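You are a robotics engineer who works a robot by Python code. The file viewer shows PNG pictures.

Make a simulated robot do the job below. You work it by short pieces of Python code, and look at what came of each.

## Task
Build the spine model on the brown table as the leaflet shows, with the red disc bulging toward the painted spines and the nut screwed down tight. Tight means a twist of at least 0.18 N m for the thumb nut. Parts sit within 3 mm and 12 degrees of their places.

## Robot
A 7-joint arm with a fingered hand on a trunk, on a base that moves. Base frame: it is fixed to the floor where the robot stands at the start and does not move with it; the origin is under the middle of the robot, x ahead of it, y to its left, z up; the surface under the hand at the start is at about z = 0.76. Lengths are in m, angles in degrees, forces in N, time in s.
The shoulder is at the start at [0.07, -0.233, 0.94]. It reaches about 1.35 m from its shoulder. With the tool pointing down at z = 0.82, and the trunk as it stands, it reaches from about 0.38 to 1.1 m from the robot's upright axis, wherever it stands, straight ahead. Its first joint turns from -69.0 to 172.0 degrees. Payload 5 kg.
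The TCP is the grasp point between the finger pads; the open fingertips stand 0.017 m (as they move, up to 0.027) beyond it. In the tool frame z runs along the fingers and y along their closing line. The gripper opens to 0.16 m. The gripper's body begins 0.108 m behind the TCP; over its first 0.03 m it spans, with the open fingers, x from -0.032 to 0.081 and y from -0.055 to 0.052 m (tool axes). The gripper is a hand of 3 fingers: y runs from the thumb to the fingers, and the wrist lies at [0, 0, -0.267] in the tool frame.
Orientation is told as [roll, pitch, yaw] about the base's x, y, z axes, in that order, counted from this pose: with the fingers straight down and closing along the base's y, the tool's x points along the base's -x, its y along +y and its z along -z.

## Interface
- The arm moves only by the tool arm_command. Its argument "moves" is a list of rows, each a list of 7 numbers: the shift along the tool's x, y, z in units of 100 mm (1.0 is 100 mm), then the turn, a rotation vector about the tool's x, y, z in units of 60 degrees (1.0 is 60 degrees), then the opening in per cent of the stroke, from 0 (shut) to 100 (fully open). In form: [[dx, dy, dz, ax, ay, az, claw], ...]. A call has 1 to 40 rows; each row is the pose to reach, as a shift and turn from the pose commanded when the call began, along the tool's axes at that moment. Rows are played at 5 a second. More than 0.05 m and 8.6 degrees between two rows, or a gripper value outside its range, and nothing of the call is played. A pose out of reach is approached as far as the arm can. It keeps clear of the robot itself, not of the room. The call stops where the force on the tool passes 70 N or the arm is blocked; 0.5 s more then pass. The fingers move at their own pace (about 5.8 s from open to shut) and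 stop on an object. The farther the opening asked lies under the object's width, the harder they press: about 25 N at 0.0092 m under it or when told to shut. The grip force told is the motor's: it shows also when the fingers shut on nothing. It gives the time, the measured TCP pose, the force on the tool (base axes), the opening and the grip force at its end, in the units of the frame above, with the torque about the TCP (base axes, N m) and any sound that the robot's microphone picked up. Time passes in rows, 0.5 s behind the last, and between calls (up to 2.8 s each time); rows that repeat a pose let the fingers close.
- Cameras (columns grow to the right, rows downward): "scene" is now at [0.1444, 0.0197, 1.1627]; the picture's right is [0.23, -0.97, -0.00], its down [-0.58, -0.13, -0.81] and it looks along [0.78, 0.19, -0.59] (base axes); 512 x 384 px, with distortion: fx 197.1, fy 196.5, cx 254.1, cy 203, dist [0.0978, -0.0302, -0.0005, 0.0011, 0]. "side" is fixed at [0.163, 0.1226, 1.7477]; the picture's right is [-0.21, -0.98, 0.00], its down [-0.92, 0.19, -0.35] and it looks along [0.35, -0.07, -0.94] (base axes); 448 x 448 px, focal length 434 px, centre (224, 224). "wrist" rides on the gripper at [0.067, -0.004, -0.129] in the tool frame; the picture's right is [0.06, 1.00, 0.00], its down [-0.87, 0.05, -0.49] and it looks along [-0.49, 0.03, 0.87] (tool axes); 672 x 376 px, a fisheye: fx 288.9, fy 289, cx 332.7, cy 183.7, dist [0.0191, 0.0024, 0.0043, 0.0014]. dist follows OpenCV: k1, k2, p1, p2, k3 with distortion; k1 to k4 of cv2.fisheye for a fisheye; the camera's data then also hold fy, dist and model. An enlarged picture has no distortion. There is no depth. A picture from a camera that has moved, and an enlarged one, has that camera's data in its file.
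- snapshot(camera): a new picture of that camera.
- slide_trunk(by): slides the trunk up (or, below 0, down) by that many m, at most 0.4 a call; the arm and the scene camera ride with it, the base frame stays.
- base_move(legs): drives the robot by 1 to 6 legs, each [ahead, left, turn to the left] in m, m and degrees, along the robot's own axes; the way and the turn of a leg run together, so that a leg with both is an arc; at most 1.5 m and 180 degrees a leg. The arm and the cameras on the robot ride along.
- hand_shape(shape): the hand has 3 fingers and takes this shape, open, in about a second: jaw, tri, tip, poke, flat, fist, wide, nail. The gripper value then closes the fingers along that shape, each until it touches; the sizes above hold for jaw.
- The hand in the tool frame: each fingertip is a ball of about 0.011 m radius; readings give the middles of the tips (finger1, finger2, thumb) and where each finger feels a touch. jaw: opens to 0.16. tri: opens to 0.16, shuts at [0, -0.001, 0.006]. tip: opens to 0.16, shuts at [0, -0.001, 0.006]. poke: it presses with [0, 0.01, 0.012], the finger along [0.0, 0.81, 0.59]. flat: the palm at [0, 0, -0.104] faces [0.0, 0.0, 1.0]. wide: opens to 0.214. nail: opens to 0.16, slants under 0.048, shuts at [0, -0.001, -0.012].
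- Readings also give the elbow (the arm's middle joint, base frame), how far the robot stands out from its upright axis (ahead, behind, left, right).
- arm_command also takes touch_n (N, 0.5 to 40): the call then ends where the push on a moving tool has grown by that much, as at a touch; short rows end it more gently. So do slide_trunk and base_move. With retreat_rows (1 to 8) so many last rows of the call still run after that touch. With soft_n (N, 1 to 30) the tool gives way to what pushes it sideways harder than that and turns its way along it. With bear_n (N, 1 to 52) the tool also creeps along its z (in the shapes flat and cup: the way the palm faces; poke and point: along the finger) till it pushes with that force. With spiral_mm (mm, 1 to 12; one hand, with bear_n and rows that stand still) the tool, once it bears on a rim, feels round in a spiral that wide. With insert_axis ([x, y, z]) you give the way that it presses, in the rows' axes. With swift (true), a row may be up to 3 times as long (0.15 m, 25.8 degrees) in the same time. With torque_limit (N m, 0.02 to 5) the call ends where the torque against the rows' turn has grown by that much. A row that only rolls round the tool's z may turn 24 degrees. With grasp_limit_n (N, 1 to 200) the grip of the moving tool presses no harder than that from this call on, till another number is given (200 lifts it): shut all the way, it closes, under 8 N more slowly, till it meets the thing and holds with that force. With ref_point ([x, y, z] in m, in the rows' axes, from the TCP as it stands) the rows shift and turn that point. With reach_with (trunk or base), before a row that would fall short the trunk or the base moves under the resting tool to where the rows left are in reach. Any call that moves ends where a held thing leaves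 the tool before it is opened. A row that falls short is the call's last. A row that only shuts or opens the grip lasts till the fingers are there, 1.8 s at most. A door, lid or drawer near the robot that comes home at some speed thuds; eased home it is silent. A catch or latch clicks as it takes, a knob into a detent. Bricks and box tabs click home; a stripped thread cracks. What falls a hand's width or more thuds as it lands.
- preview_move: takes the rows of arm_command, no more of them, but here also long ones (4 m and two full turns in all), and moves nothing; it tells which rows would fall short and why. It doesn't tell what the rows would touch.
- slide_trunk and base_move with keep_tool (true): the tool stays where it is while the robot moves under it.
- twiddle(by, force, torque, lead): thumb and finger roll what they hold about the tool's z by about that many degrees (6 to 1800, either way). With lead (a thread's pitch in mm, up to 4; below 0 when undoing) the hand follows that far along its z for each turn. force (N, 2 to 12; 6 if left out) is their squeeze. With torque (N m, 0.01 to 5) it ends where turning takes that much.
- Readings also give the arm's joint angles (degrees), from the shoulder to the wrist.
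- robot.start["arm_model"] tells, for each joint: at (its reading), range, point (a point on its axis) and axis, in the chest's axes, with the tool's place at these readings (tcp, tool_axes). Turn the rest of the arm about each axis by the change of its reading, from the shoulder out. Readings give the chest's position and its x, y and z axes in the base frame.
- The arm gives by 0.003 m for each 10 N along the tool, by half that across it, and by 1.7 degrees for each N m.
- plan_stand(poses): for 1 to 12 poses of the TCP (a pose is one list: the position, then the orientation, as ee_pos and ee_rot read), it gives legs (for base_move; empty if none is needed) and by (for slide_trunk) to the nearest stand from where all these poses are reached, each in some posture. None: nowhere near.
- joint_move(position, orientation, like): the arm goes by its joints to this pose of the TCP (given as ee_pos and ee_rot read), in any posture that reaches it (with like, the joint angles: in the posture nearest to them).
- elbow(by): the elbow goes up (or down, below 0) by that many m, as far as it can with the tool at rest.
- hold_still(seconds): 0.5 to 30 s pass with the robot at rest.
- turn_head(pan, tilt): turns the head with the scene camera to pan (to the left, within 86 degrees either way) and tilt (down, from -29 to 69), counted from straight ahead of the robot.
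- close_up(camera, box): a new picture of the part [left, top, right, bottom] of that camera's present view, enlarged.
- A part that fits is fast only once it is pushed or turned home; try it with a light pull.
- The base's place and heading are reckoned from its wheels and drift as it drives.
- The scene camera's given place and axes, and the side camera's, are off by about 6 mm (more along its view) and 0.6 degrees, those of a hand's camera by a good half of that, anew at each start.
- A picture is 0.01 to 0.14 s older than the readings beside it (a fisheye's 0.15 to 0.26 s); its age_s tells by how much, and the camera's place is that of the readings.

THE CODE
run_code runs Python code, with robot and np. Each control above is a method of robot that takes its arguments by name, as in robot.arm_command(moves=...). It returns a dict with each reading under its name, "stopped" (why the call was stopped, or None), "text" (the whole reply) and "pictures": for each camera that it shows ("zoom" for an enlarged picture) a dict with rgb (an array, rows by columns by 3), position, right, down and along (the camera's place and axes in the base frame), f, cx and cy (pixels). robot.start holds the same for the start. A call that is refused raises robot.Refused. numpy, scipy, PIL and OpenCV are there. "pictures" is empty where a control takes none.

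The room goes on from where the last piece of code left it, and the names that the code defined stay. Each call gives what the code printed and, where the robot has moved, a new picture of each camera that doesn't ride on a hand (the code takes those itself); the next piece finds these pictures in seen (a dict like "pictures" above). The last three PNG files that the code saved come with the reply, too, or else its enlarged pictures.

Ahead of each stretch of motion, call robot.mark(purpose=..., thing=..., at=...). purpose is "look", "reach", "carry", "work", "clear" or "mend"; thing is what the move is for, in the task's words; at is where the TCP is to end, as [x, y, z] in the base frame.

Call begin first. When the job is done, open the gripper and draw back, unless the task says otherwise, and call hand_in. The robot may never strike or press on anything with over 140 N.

Request:
begin()

```text
The code runs in /workdir/runs/start0.
time: 0.0
ee_pos: [0.6841, 0.1193, 1.0645]
ee_rot: [0.1, 0.0, 0.0]
wrist_force: [-0.5, -0.1, 1.0]
ft_torque: [-0.02, -0.04, 0.01]
width: 0.16
grip_force: 0.0
shape: jaw
fingertips: [[0.016, 0.0905, 0.0069], [-0.0152, 0.0895, 0.007], [-0.0004, -0.0919, 0.0056]]
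joint angles: [143.6, 3.8, -111.3, 82.8, -83.7, 54.6, 71.5]
elbow: [0.4159, -0.2371, 1.3837]
trunk travel left (down, up): [-0.33, 0.61]
robot x, y, heading: [-0.001, -0.0005, -0.0]
stands out: [0.746, 0.28, 0.28, 0.324]
chest position: [0.0044, -0.0011, 0.9393]
chest axes: [[1.0, 0.0, -0.004], [0.0, 1.0, 0.0014], [0.004, -0.0014, 1.0]]
head pan, tilt: [13.4, 36.0]
at 0 s; pictures: scene, side
```

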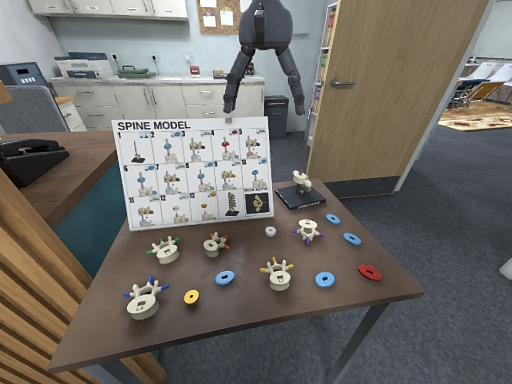

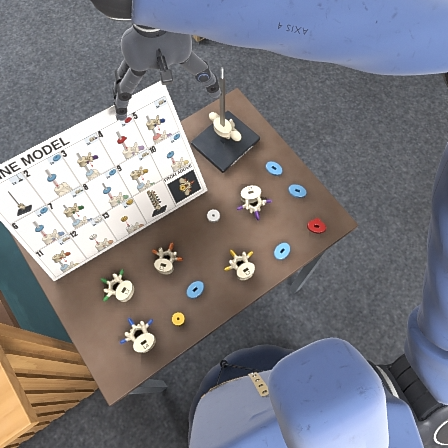

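```python
from PIL import Image
import os
print(robot.start.keys())
print(robot.start['arm_model'])
def cu(cam, box, name=None):
    r = robot.close_up(camera=cam, box=box)
    p = r['pictures']['zoom']
    if name: Image.fromarray(np.asarray(p['rgb']).astype('uint8')).save(name)
    return p
p=cu('scene',[110,110,280,235],'a.png')
print({k:(v if k!='rgb' else v.shape) for k,v in p.items()})
p=cu('side',[0,70,220,290],'b.png')
print({k:(v if k!='rgb' else v.shape) for k,v in p.items()})
```

```text
dict_keys(['stopped', 'text', 'time', 'ee_pos', 'ee_rot', 'wrist_force', 'ft_torque', 'width', 'grip_force', 'shape', 'fingertips', 'joint angles', 'elbow', 'trunk travel left (down, up)', 'robot x, y, heading', 'stands out', 'chest position', 'chest axes', 'head pan, tilt', 'pictures', 'arm_model'])
{'at': [143.57, 3.81, -111.26, 82.75, -83.68, 54.64, 71.5], 'range': [[-66.0, 170.0], [-23.0, 147.0], [-147.0, 147.0], [2.0, 144.0], [-84.0, 84.0], [-115.0, 115.0], [-172.0, 172.0]], 'point': [[0.0663, -0.144, 0.001], [0.0663, -0.2319, 0.0011], [0.1656, -0.2429, 0.1368], [0.4097, -0.2336, 0.4471], [0.6002, 0.1472, 0.4514], [0.6735, 0.1227, 0.3975], [0.6739, 0.1226, 0.3425]], 'axis': [[0.0, -1.0, 0.0014], [0.8069, -0.0008, -0.5907], [0.5894, -0.0654, 0.8052], [-0.7377, 0.3626, 0.5695], [0.5432, -0.1822, 0.8196], [0.3173, 0.9483, 0.0005], [0.0069, -0.0018, -1.0]], 'slides': [False, False, False, False, False, False, False], 'tcp': [0.6753, 0.1223, 0.1307], 'tool_axes': [[-1.0, -0.0001, -0.0069], [-0.0001, 1.0, -0.0018], [0.0069, -0.0018, -1.0]]}
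{'position': array([0.1444, 0.0197, 1.1627]), 'right': array([ 0.2309, -0.973 , -0.0023]), 'down': array([-0.5751, -0.1346, -0.8069]), 'along': array([ 0.7848,  0.1877, -0.5906]), 'f': 613.9, 'cx': 431.7, 'cy': 284.3, 'age_s': 0.054, 'rgb': (384, 512, 3)}
{'position': array([0.163 , 0.1226, 1.7477]), 'right': array([-0.2056, -0.9786,  0.    ]), 'down': array([-0.9154,  0.1923, -0.3537]), 'along': array([ 0.3461, -0.0727, -0.9354]), 'f': 883.2, 'cx': 456.1, 'cy': 313.6, 'age_s': 0.029, 'rgb': (448, 448, 3)}
at 0 s; pictures: a.png, b.png
```

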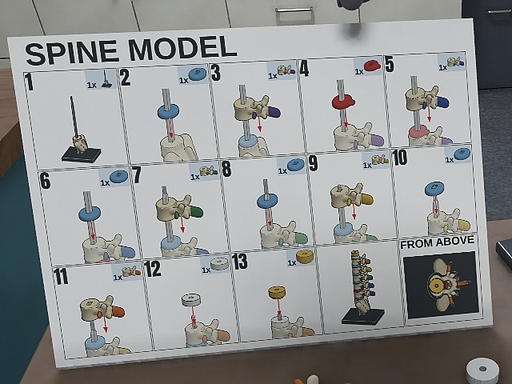

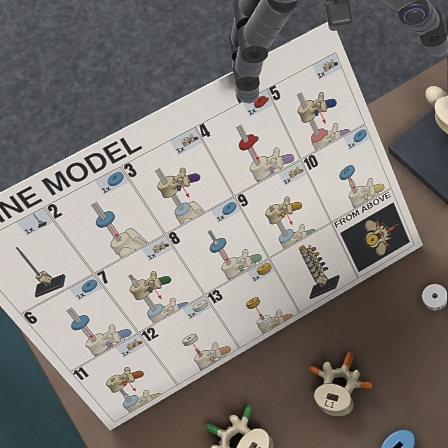

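```python
def mont(ims, name, cols=2, scale=1):
    ims=[Image.fromarray(np.asarray(i).astype('uint8')) if not isinstance(i,Image.Image) else i for i in ims]
    if scale!=1: ims=[i.resize((int(i.width*scale),int(i.height*scale)),Image.LANCZOS) for i in ims]
    w=max(i.width for i in ims);h=max(i.height for i in ims)
    rows=(len(ims)+cols-1)//cols
    M=Image.new('RGB',(w*cols,h*rows))
    for k,i in enumerate(ims): M.paste(i,((k%cols)*w,(k//cols)*h))
    M.save(name)
A=[cu('scene',b)['rgb'] for b in ([115,122,195,182],[192,122,272,182],[118,170,198,230],[194,165,274,225])]
mont(A[:2],'a.png',scale=1.5);mont(A[2:],'b.png',scale=1.5)
mont([cu('scene',[216,183,276,228])['rgb'],cu('side',[140,160,210,230])['rgb']],'c.png',scale=1.6)
```

```text
at 0 s; pictures: a.png, b.png, c.png
```

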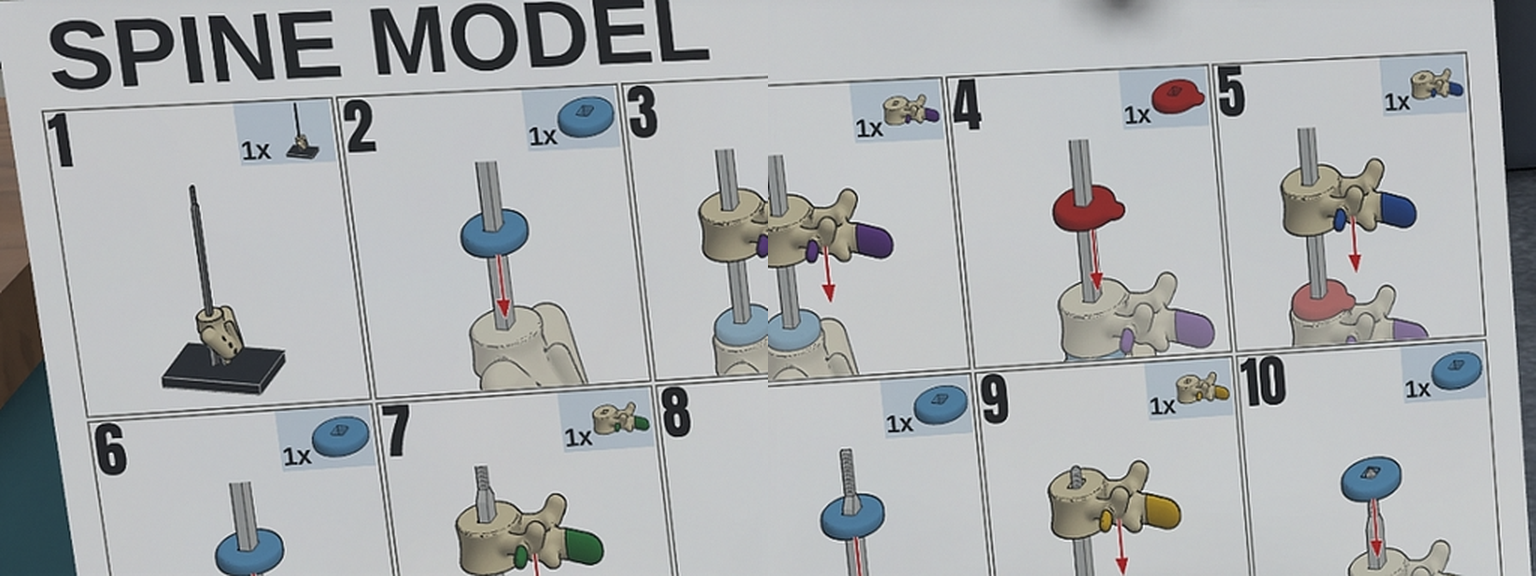

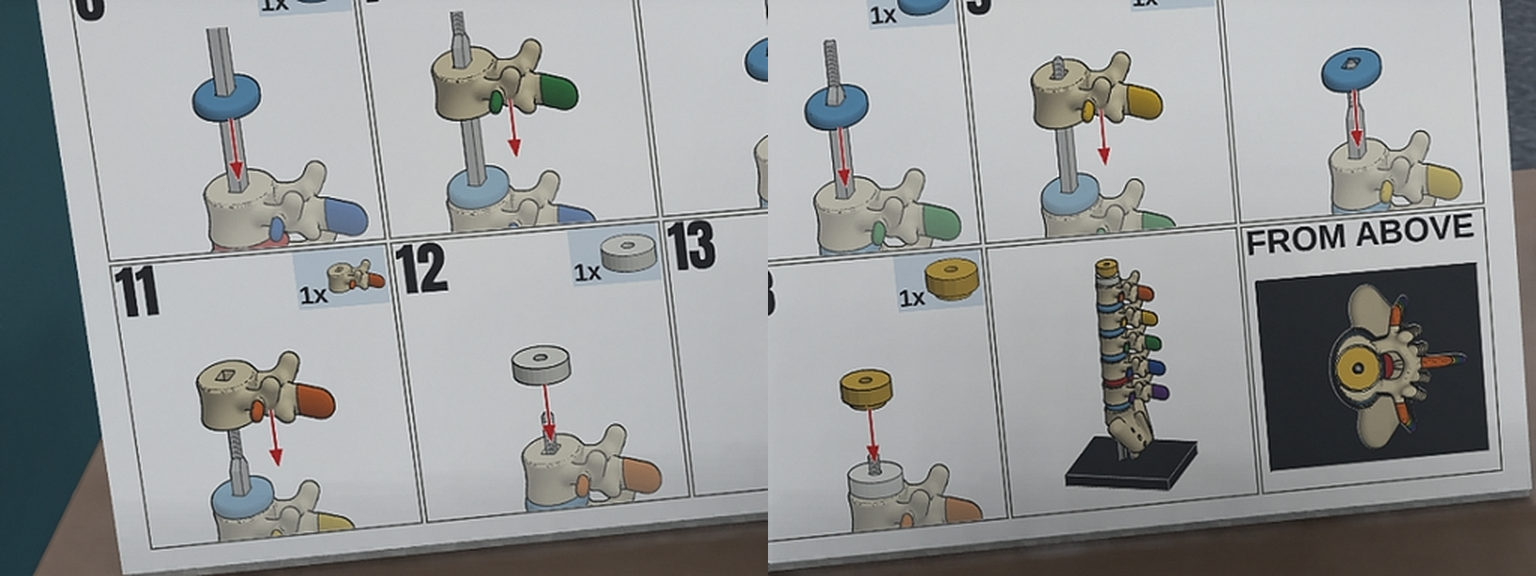

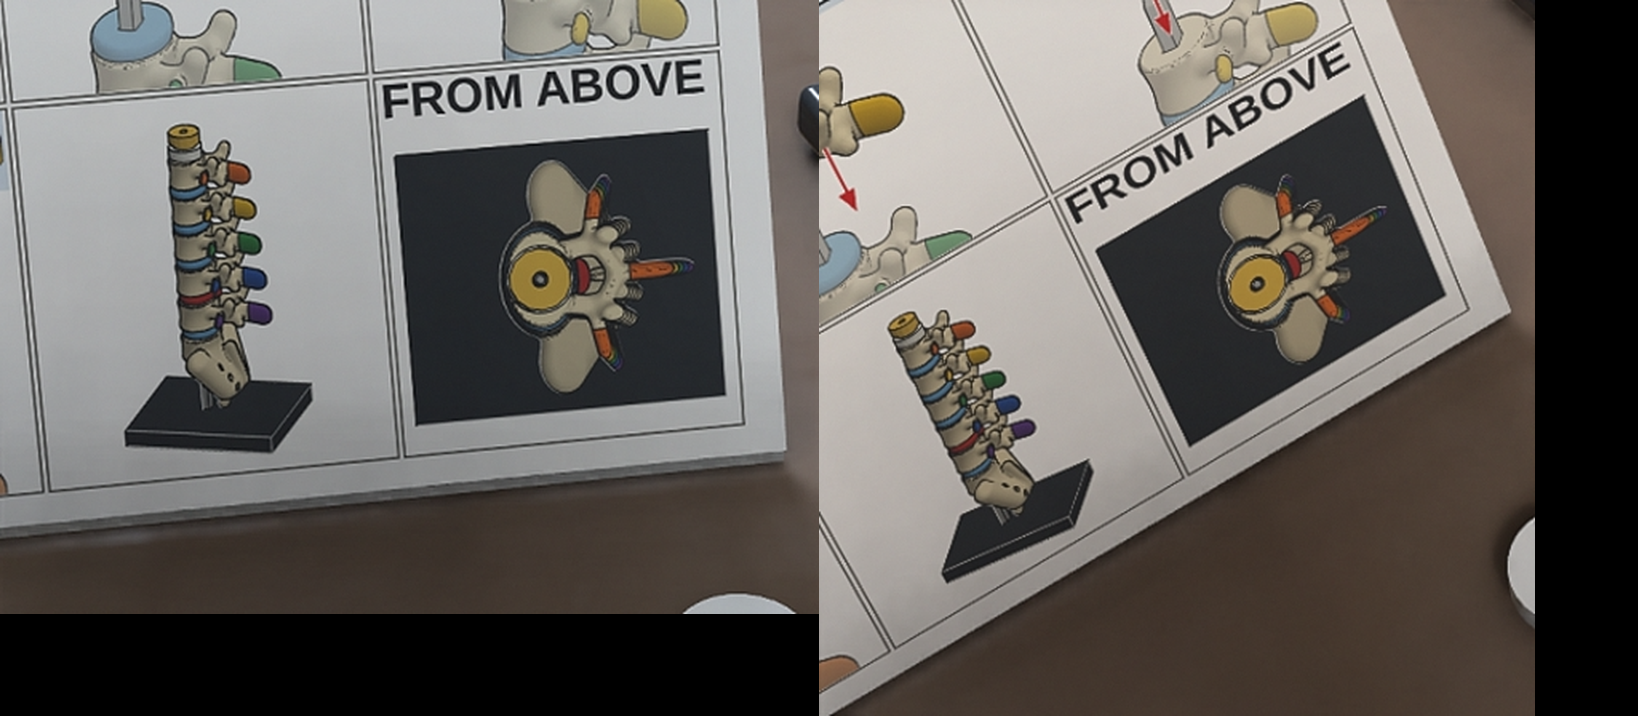

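```python
Z={}
def box(c,r,cam):
    if cam=='scene': return [c[0]-r*4/3,c[1]-r,c[0]+r*4/3,c[1]+r]
    if cam=='wrist': return [c[0]-r*672/376,c[1]-r,c[0]+r*672/376,c[1]+r]
    return [c[0]-r,c[1]-r,c[0]+r,c[1]+r]
Z['stand_scene']=cu('scene',box((303,170),45,'scene'))
Z['stand_side']=cu('side',box((225,117),58,'side'))
mont([Z['stand_scene']['rgb'],Z['stand_side']['rgb']],'a.png',scale=1.8)
S_side={'purple':(253,200),'blueV':(141,336),'green':(120,288),'yellow':(241,266),'orange':(166,260),'red':(317,226),'b1':(274,168),'b2':(297,190),'b3':(283,250),'b4':(195,289),'white':(213,215),'nut':(178,319)}
S_scene={'purple':(308,231),'blueV':(145,299),'green':(166,250),'yellow':(279,274),'orange':(215,244),'red':(370,272),'b1':(333,219),'b2':(352,239),'b3':(325,279),'b4':(225,278),'white':(270,231),'nut':(192,297)}
for k in S_side:
    Z[k+'_side']=cu('side',box(S_side[k],28,'side'))
    Z[k+'_scene']=cu('scene',box(S_scene[k],27,'scene'))
V=['purple','blueV','green','yellow','orange','red']
mont([Z[k+'_side']['rgb'] for k in V],'b.png',cols=3)
mont([Z[k+'_scene']['rgb'] for k in V],'c.png',cols=3)
```

```text
at 0 s; pictures: a.png, b.png, c.png
```

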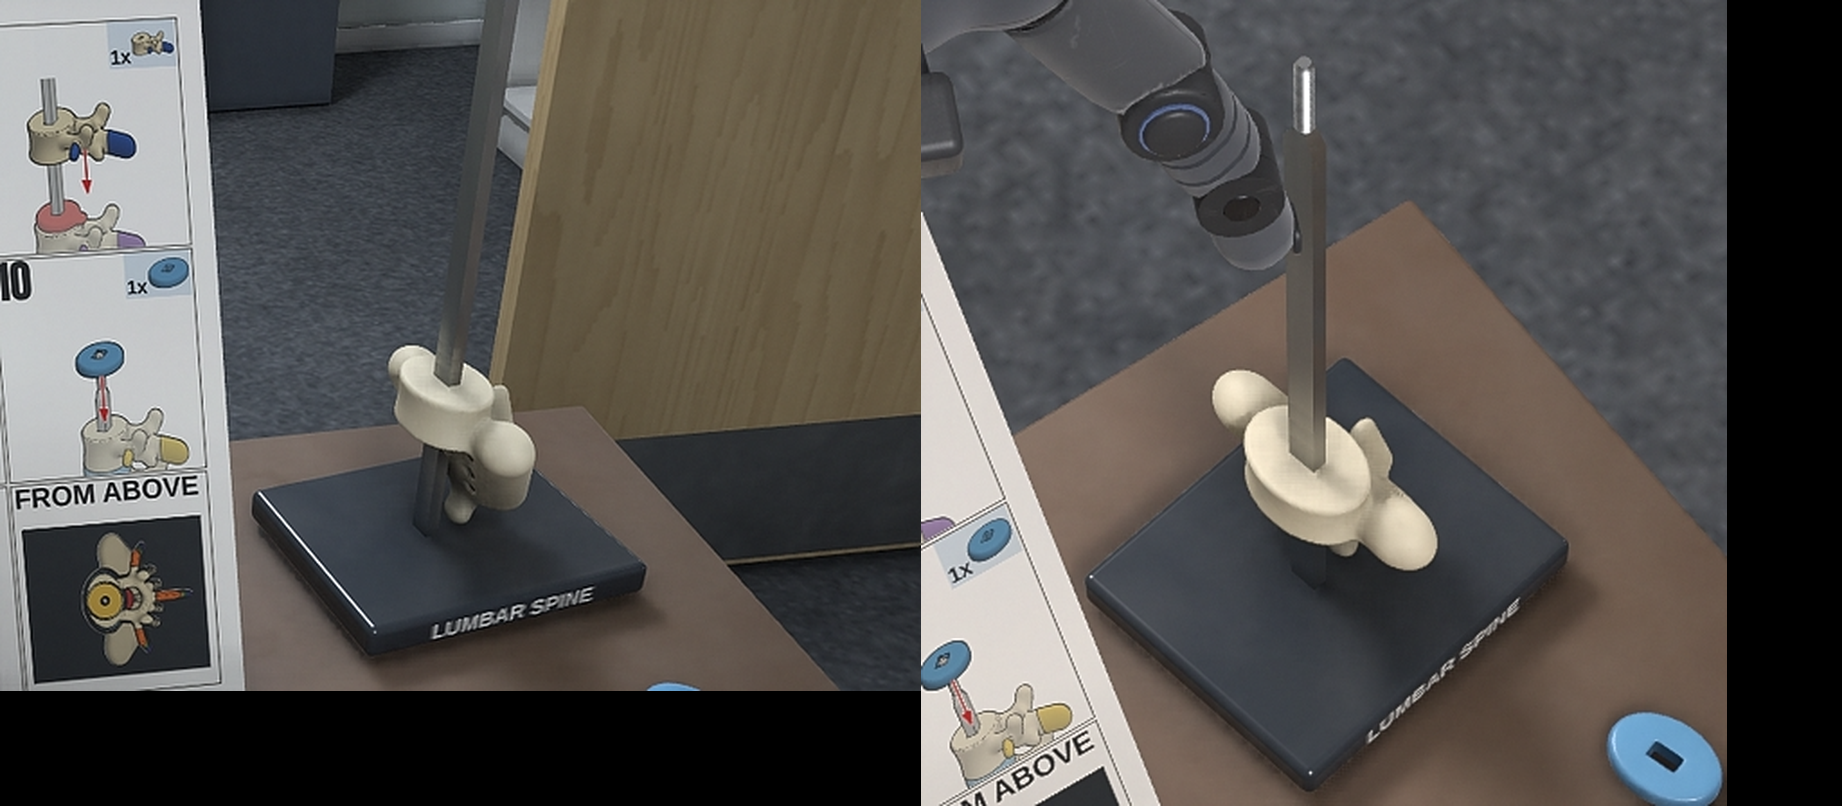

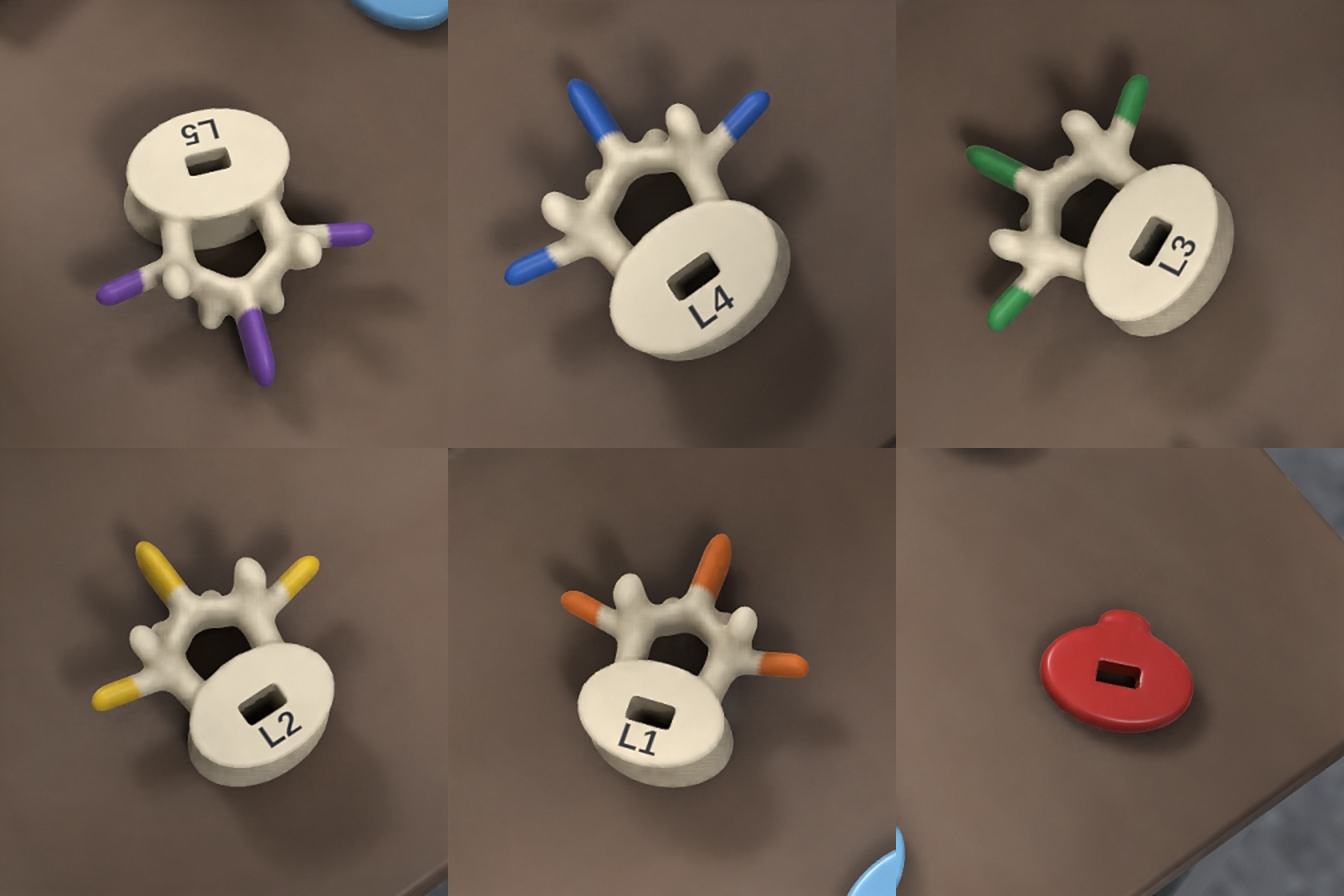

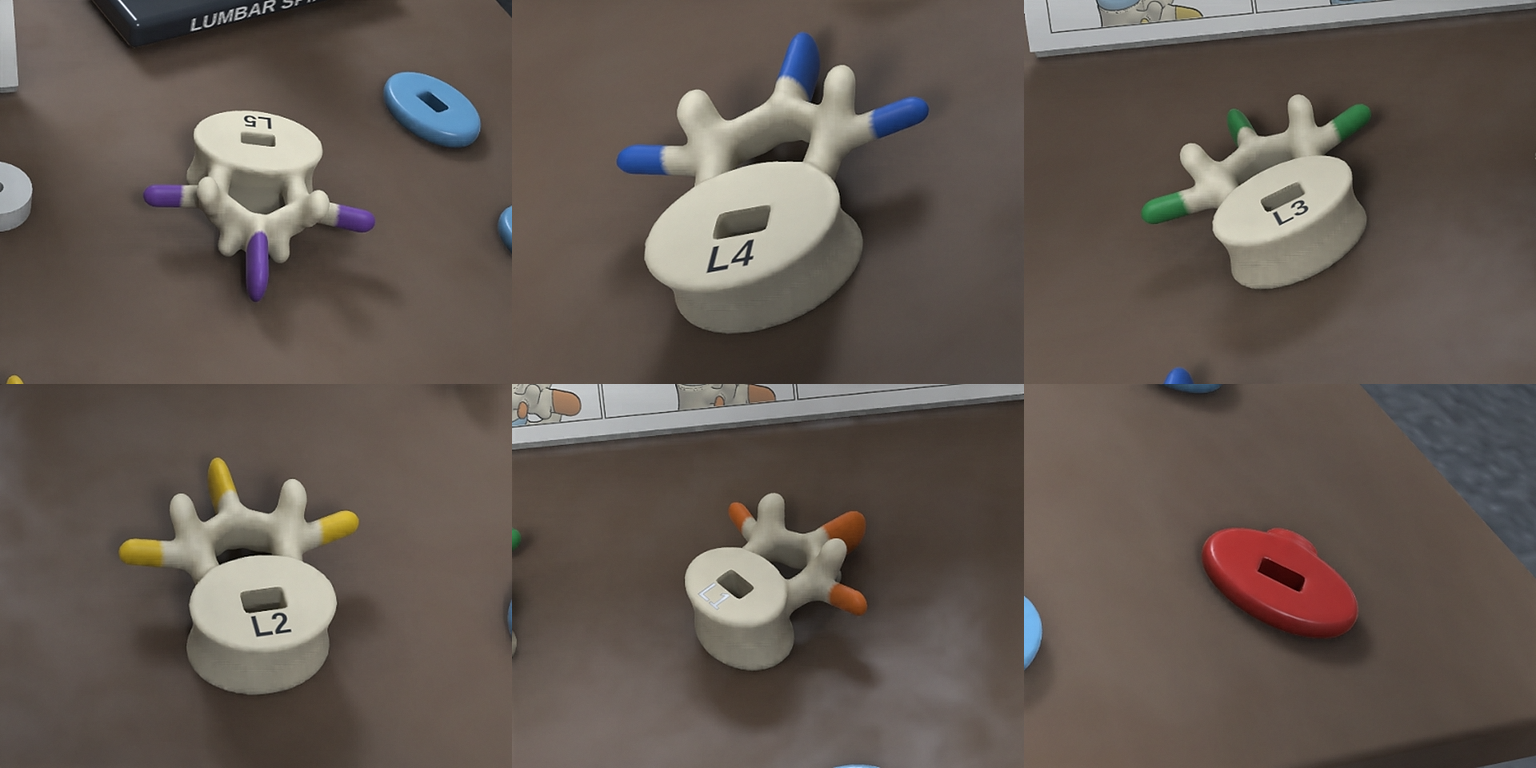

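```python
V2=['b1','b2','b3','b4','white','nut']
for k in V2:
    Z[k+'_side']=cu('side',box(S_side[k],18,'side'))
    Z[k+'_scene']=cu('scene',box(S_scene[k],16,'scene'))
mont([Z[k+'_side']['rgb'] for k in V2],'a.png',cols=3)
mont([Z[k+'_scene']['rgb'] for k in V2],'b.png',cols=3)
w=robot.snapshot(camera='wrist')['pictures']['wrist']
print({k:(v if k!='rgb' else v.shape) for k,v in w.items()})
Z['rodtop_scene']=cu('scene',box((310,130),30,'scene'))
mont([w['rgb'],Z['rodtop_scene']['rgb']],'c.png',scale=1.4)
```

```text
{'position': array([0.6177, 0.1146, 1.1937]), 'right': array([-0.0614,  0.9982,  0.0015]), 'down': array([0.8696, 0.0527, 0.4909]), 'along': array([ 0.4899,  0.0315, -0.8713]), 'f': 288.9, 'cx': 332.7, 'cy': 183.7, 'fy': 289.0, 'dist': array([0.0191, 0.0024, 0.0043, 0.0014]), 'model': 'fisheye', 'age_s': 0.179, 'rgb': (376, 672, 3)}
at 0 s; pictures: a.png, b.png, c.png
```

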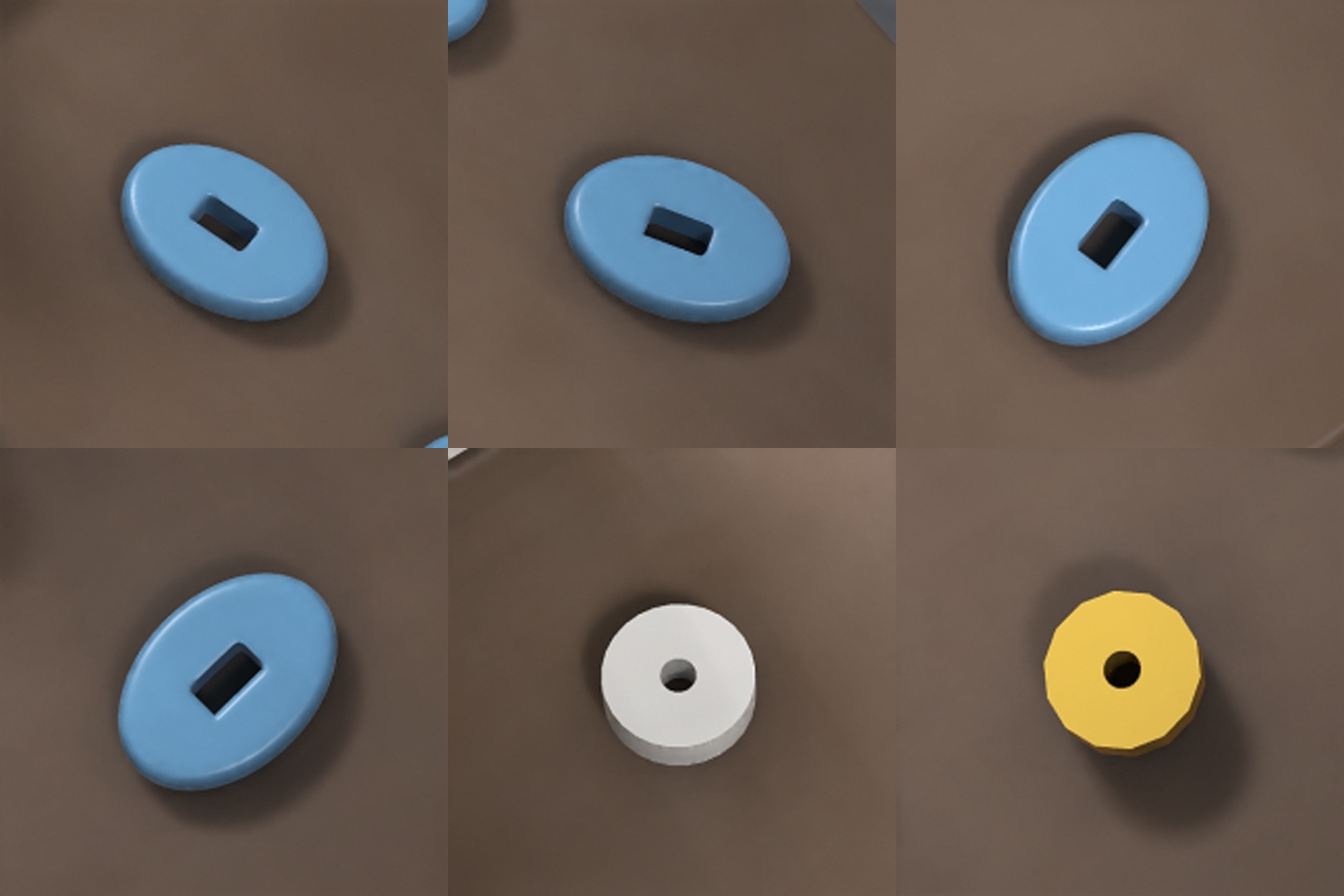

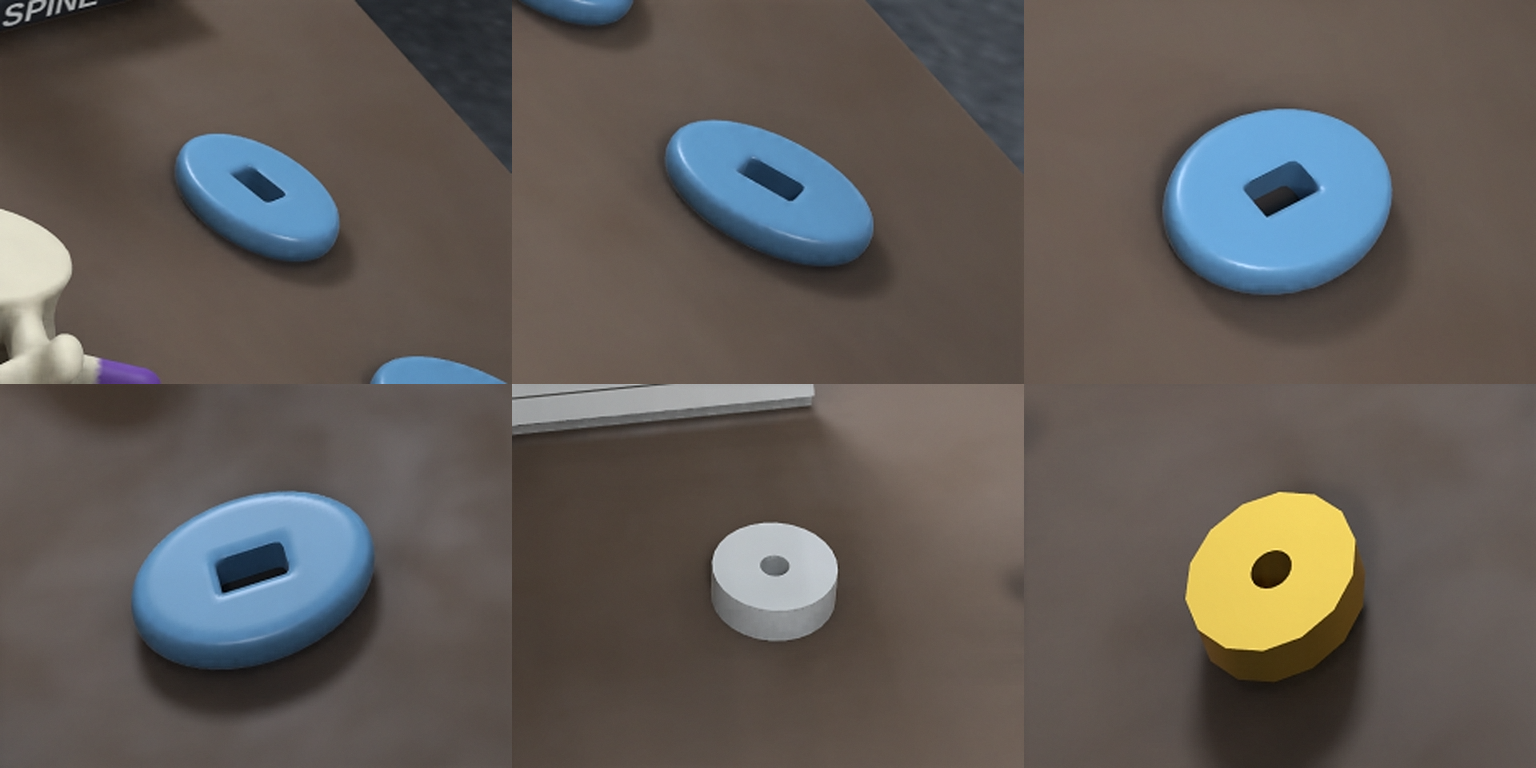

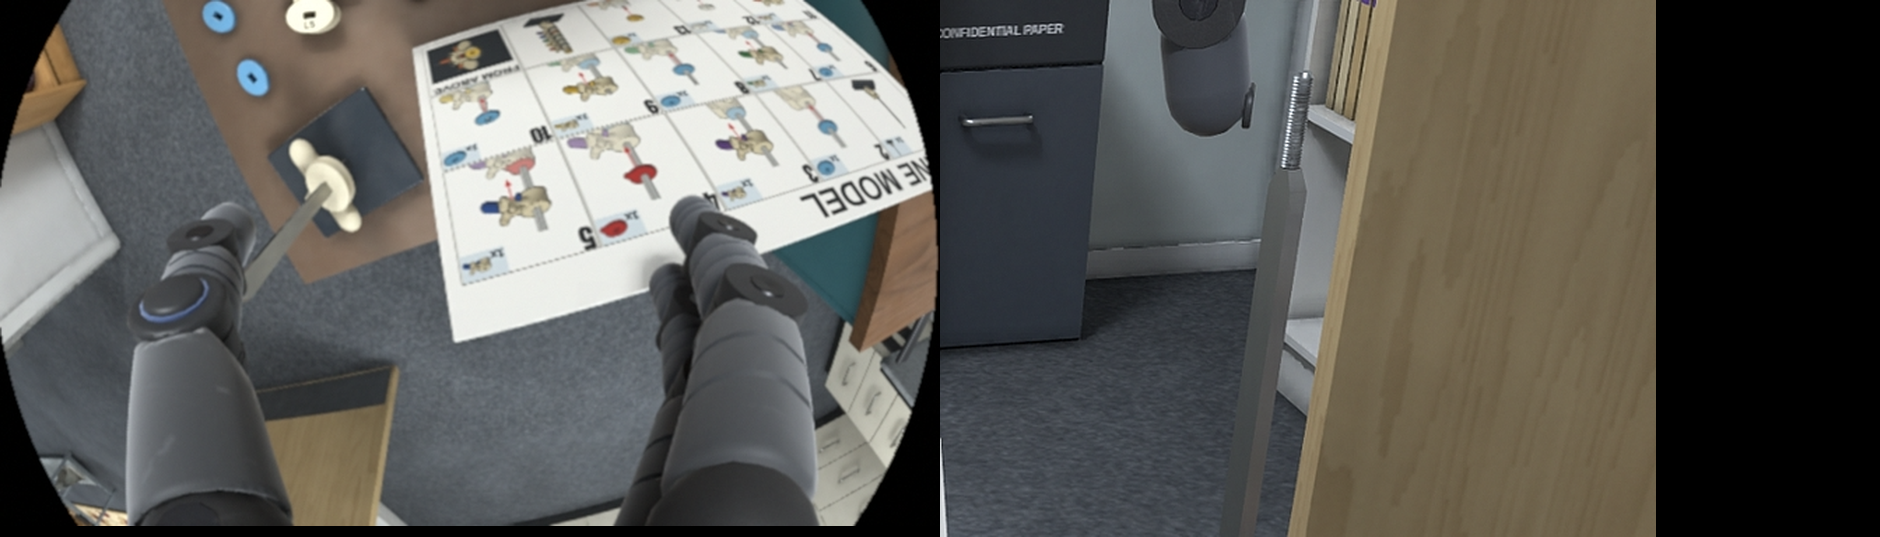

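```python
import cv2
from scipy.spatial.transform import Rotation as Rot
from scipy.optimize import least_squares
np.set_printoptions(precision=4,suppress=True,linewidth=160)
def camR(p):
    M=np.array([p['right'],p['down'],p['along']]).T
    u,s,vt=np.linalg.svd(M); return u@vt
def ray0(p,px):
    d=camR(p)@np.array([(px[0]-p['cx'])/p['f'],(px[1]-p['cy'])/p.get('fy',p['f']),1]); return np.array(p['position']),d/np.linalg.norm(d)
def tri(rays):
    A=np.zeros((3,3));b=np.zeros(3)
    for o,d in rays:
        P=np.eye(3)-np.outer(d,d);A+=P;b+=P@o
    x=np.linalg.solve(A,b)
    return x,[np.linalg.norm(np.cross(x-o,d)) for o,d in rays]
PX={'purple':((208,161),(258,139)),'blueV':((245,276),(230,221)),'green':((255,241),(259,197)),'yellow':((263,256),(264,216)),'orange':((202,264),(223,200)),'red':((222,226),(257,190)),
'b1':((225,223),(258,184)),'b2':((231,230),(259,179)),'b3':((216,234),(257,188)),'b4':((227,231),(252,186)),'white':((230,227),(262.5,181.5)),'nut':((226,221),(247,185))}
for k,(a,b) in PX.items():
    x,e=tri([ray0(Z[k+'_side'],a),ray0(Z[k+'_scene'],b)]);print(k,x,np.array(e))
x,e=tri([ray0(Z['stand_side'],(212.4,34)),ray0(Z['rodtop_scene'],(259.3,52))]);print('rodtip',x,e)
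x,e=tri([ray0(Z['stand_side'],((1307-921.6)/1.8,460/1.8)),ray0(Z['stand_scene'],(447/1.8,382/1.8))]);print('sacrum top',x,e)
for a,b in [((1091,579),(259,494)),((1311,773),(374,632)),((1566,543),(645,567))]:
    x,e=tri([ray0(Z['stand_side'],((a[0]-921.6)/1.8,a[1]/1.8)),ray0(Z['stand_scene'],(b[0]/1.8,b[1]/1.8))]);print('plate corner',x,e)
print({k:v for k,v in Z['b1_scene'].items() if k!='rgb'})
Z['stand_wrist']=cu('wrist',box((225,135),80,'wrist'))
Z['parts_wrist']=cu('wrist',box((190,42),42,'wrist'))
print({k:v for k,v in Z['stand_wrist'].items() if k!='rgb'})
mont([Z['stand_wrist']['rgb'],Z['parts_wrist']['rgb']],'a.png',cols=1,scale=1.6)
Z['hand_scene']=cu('scene',box((262,62),62,'scene'));Z['hand_side']=cu('side',box((160,70),70,'side'))
mont([Z['hand_scene']['rgb'],Z['hand_side']['rgb']],'b.png',scale=1.8)
```

```text
purple [ 0.5877 -0.0322  0.7832] [0.0019 0.0019]
blueV [0.289 0.273 0.783] [0.0007 0.0007]
green [0.411  0.3007 0.7821] [0.0001 0.0001]
yellow [0.3983 0.0233 0.7871] [0.0012 0.0012]
orange [0.4499 0.2051 0.7832] [0.0004 0.0004]
red [ 0.4751 -0.1694  0.766 ] [0.0024 0.0024]
b1 [ 0.6495 -0.1076  0.7657] [0.0022 0.0022]
b2 [ 0.5764 -0.1492  0.7658] [0.0023 0.0023]
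b3 [ 0.4309 -0.0723  0.7685] [0.002 0.002]
b4 [0.3822 0.1439 0.7678] [0.0003 0.0003]
white [0.5526 0.0681 0.7682] [0.0013 0.0013]
nut [0.3246 0.1924 0.7739] [0.0002 0.0002]
rodtip [0.7475 0.0063 1.0494] [np.float64(0.002444550680568837), np.float64(0.002444550680568843)]
sacrum top [0.7454 0.0057 0.851 ] [np.float64(0.0016862192867703176), np.float64(0.0016862192867703573)]
plate corner [0.7616 0.0844 0.7732] [np.float64(0.0014523213250113795), np.float64(0.0014523213250112498)]
plate corner [0.6654 0.0214 0.7734] [np.float64(0.001932963678156146), np.float64(0.001932963678156155)]
plate corner [ 0.7409 -0.0916  0.7728] [np.float64(0.0020382705874713246), np.float64(0.002038270587471265)]
{'position': array([0.1444, 0.0197, 1.1627]), 'right': array([ 0.2309, -0.973 , -0.0023]), 'down': array([-0.5751, -0.1346, -0.8069]), 'along': array([ 0.7848,  0.1877, -0.5906]), 'f': 2385.4, 'cx': -681.1, 'cy': -0.1, 'age_s': 0.054}
{'position': array([0.6177, 0.1146, 1.1937]), 'right': array([-0.0614,  0.9982,  0.0015]), 'down': array([0.8696, 0.0527, 0.4909]), 'along': array([ 0.4899,  0.0315, -0.8713]), 'f': 486.0, 'cx': 608.2, 'cy': 457.0, 'age_s': 0.179}
at 0 s; pictures: b.png
```

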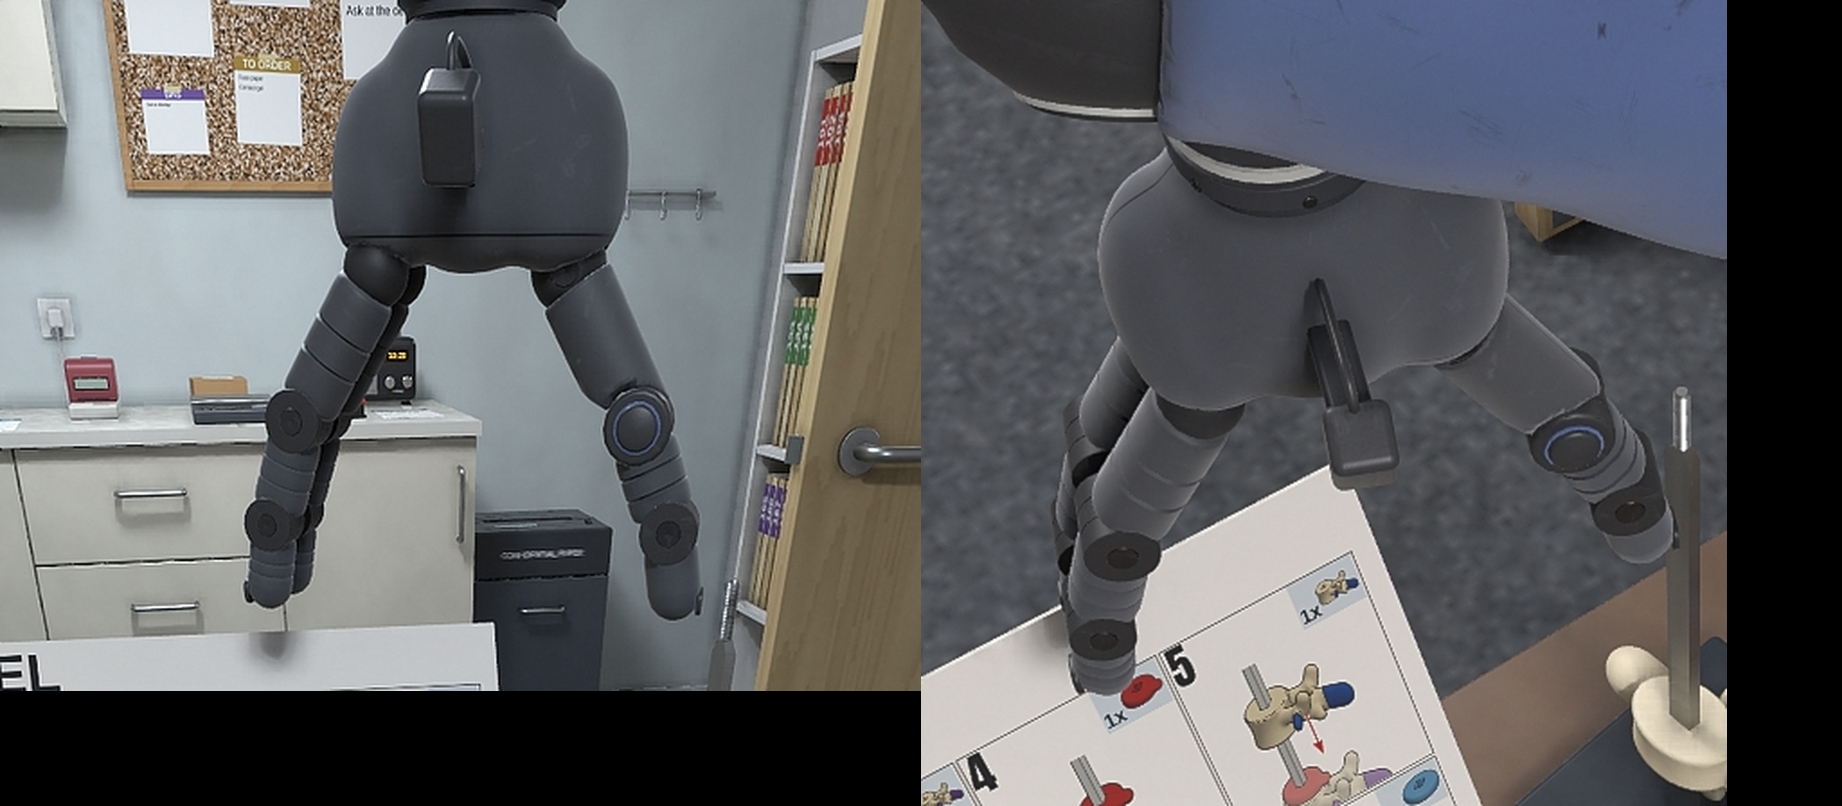

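View /workdir/runs/start0/a.png

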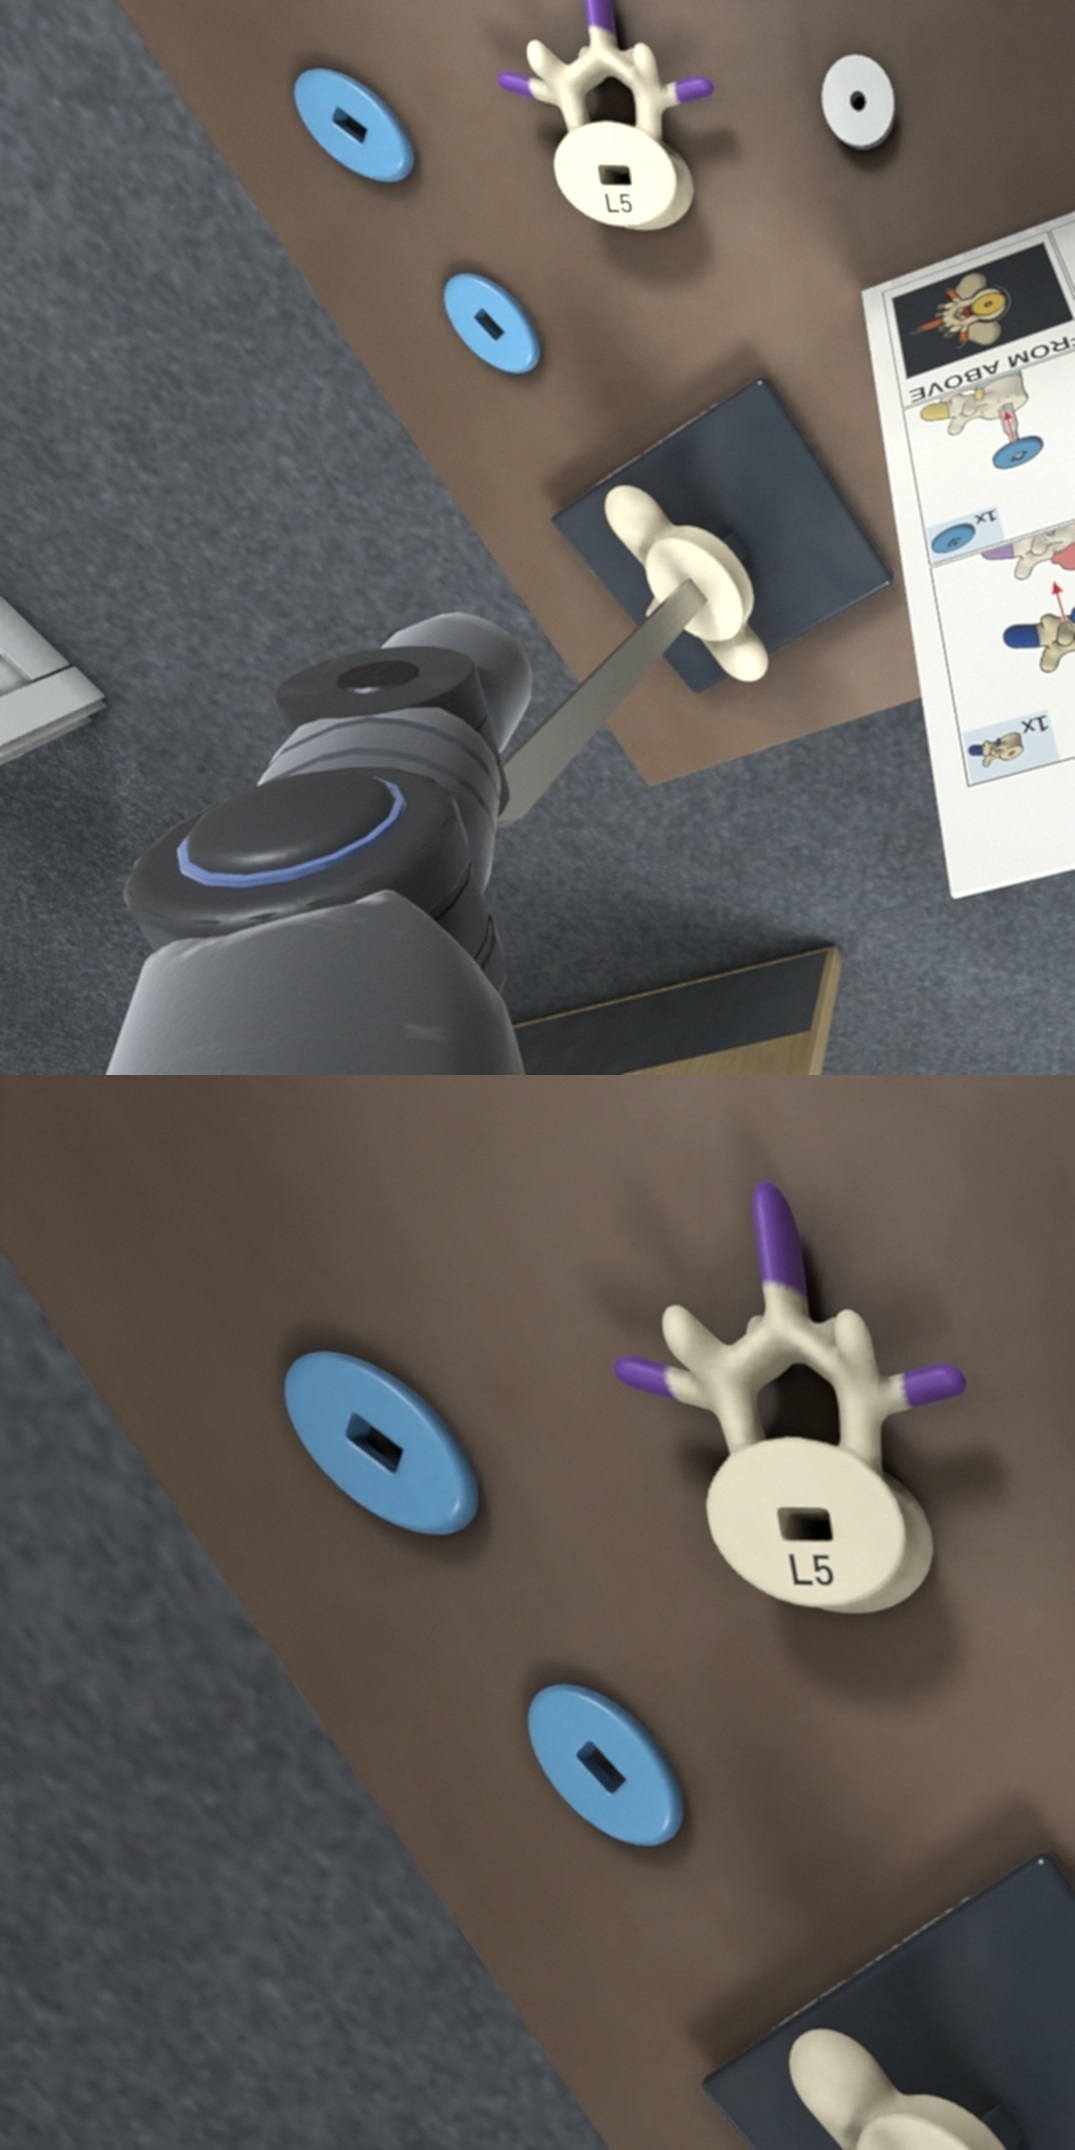

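```python
COR={'scene':np.zeros(6),'side':np.zeros(6),'wrist':np.zeros(6)}
for k in Z: Z[k]['cam']=k.split('_')[-1]
def pose(p,cor=None):
    c=(COR if cor is None else cor)[p['cam']]
    if 'R0' not in p: p['R0']=camR(p)
    R=p['R0']
    return np.array(p['position'])+R@c[:3], R@Rot.from_rotvec(c[3:]).as_matrix()
def ray(p,px):
    o,R=pose(p); d=R@np.array([(px[0]-p['cx'])/p['f'],(px[1]-p['cy'])/p.get('fy',p['f']),1]); return o,d/np.linalg.norm(d)
def proj(p,X,cor=None):
    o,R=pose(p,cor); c=(np.asarray(X,float)-o)@R
    return np.stack([c[...,0]/c[...,2]*p['f']+p['cx'],c[...,1]/c[...,2]*p.get('fy',p['f'])+p['cy']],-1)
def onz(p,px,z):
    o,d=ray(p,px); return o+d*(z-o[2])/d[2]
def rect(p,c,half=0.04,n=480,ang=0,grid=0.01):
    # top view: up = direction ang, right = ang-90
    u=np.array([np.cos(np.radians(ang)),np.sin(np.radians(ang)),0]);r=np.array([u[1],-u[0],0])
    g=(np.arange(n)-n/2)*2*half/n
    X=np.array(c)+g[None,:,None]*r-g[:,None,None]*u
    m=proj(p,X).astype('float32')
    im=cv2.remap(np.asarray(p['rgb']).astype('uint8'),m[...,0],m[...,1],cv2.INTER_CUBIC)
    if grid:
        ov=im.copy()
        for t in np.arange(-int(half/grid),int(half/grid)+1):
            q=int(round(n/2+t*grid*n/2/half));col=(255,0,0) if t==0 else (0,255,0)
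            cv2.line(ov,(q,0),(q,n),col,1);cv2.line(ov,(0,q),(n,q),col,1)
        im=cv2.addWeighted(im,0.65,ov,0.35,0)
    return im
P0={k:tri([ray(Z[k+'_side'],a),ray(Z[k+'_scene'],b)])[0] for k,(a,b) in PX.items()}
ANG={'purple':181,'blueV':19,'green':46,'yellow':21,'orange':-27,'red':-22,'b1':-50,'b2':-29,'b3':43,'b4':31,'white':0,'nut':0}
mont([rect(Z[k+'_side'],onz(Z[k+'_side'],PX[k][0],P0[k][2]),0.06,480,ANG[k]) for k in V],'a.png',cols=3)
mont([rect(Z[k+'_side'],onz(Z[k+'_side'],PX[k][0],P0[k][2]),0.03,480,ANG[k]) for k in V2],'b.png',cols=3)
def cuz(cam,c,r):
    p=cu(cam,box(c,r,cam));p['cam']=cam;return p
Z['lf_scene']=cuz('scene',(200,175),70);Z['lf_side']=cuz('side',(112,180),112)
mont([Z['lf_scene']['rgb'],Z['lf_side']['rgb']],'c.png',scale=1.8)
```

```text
at 0 s; pictures: a.png, b.png, c.png
```

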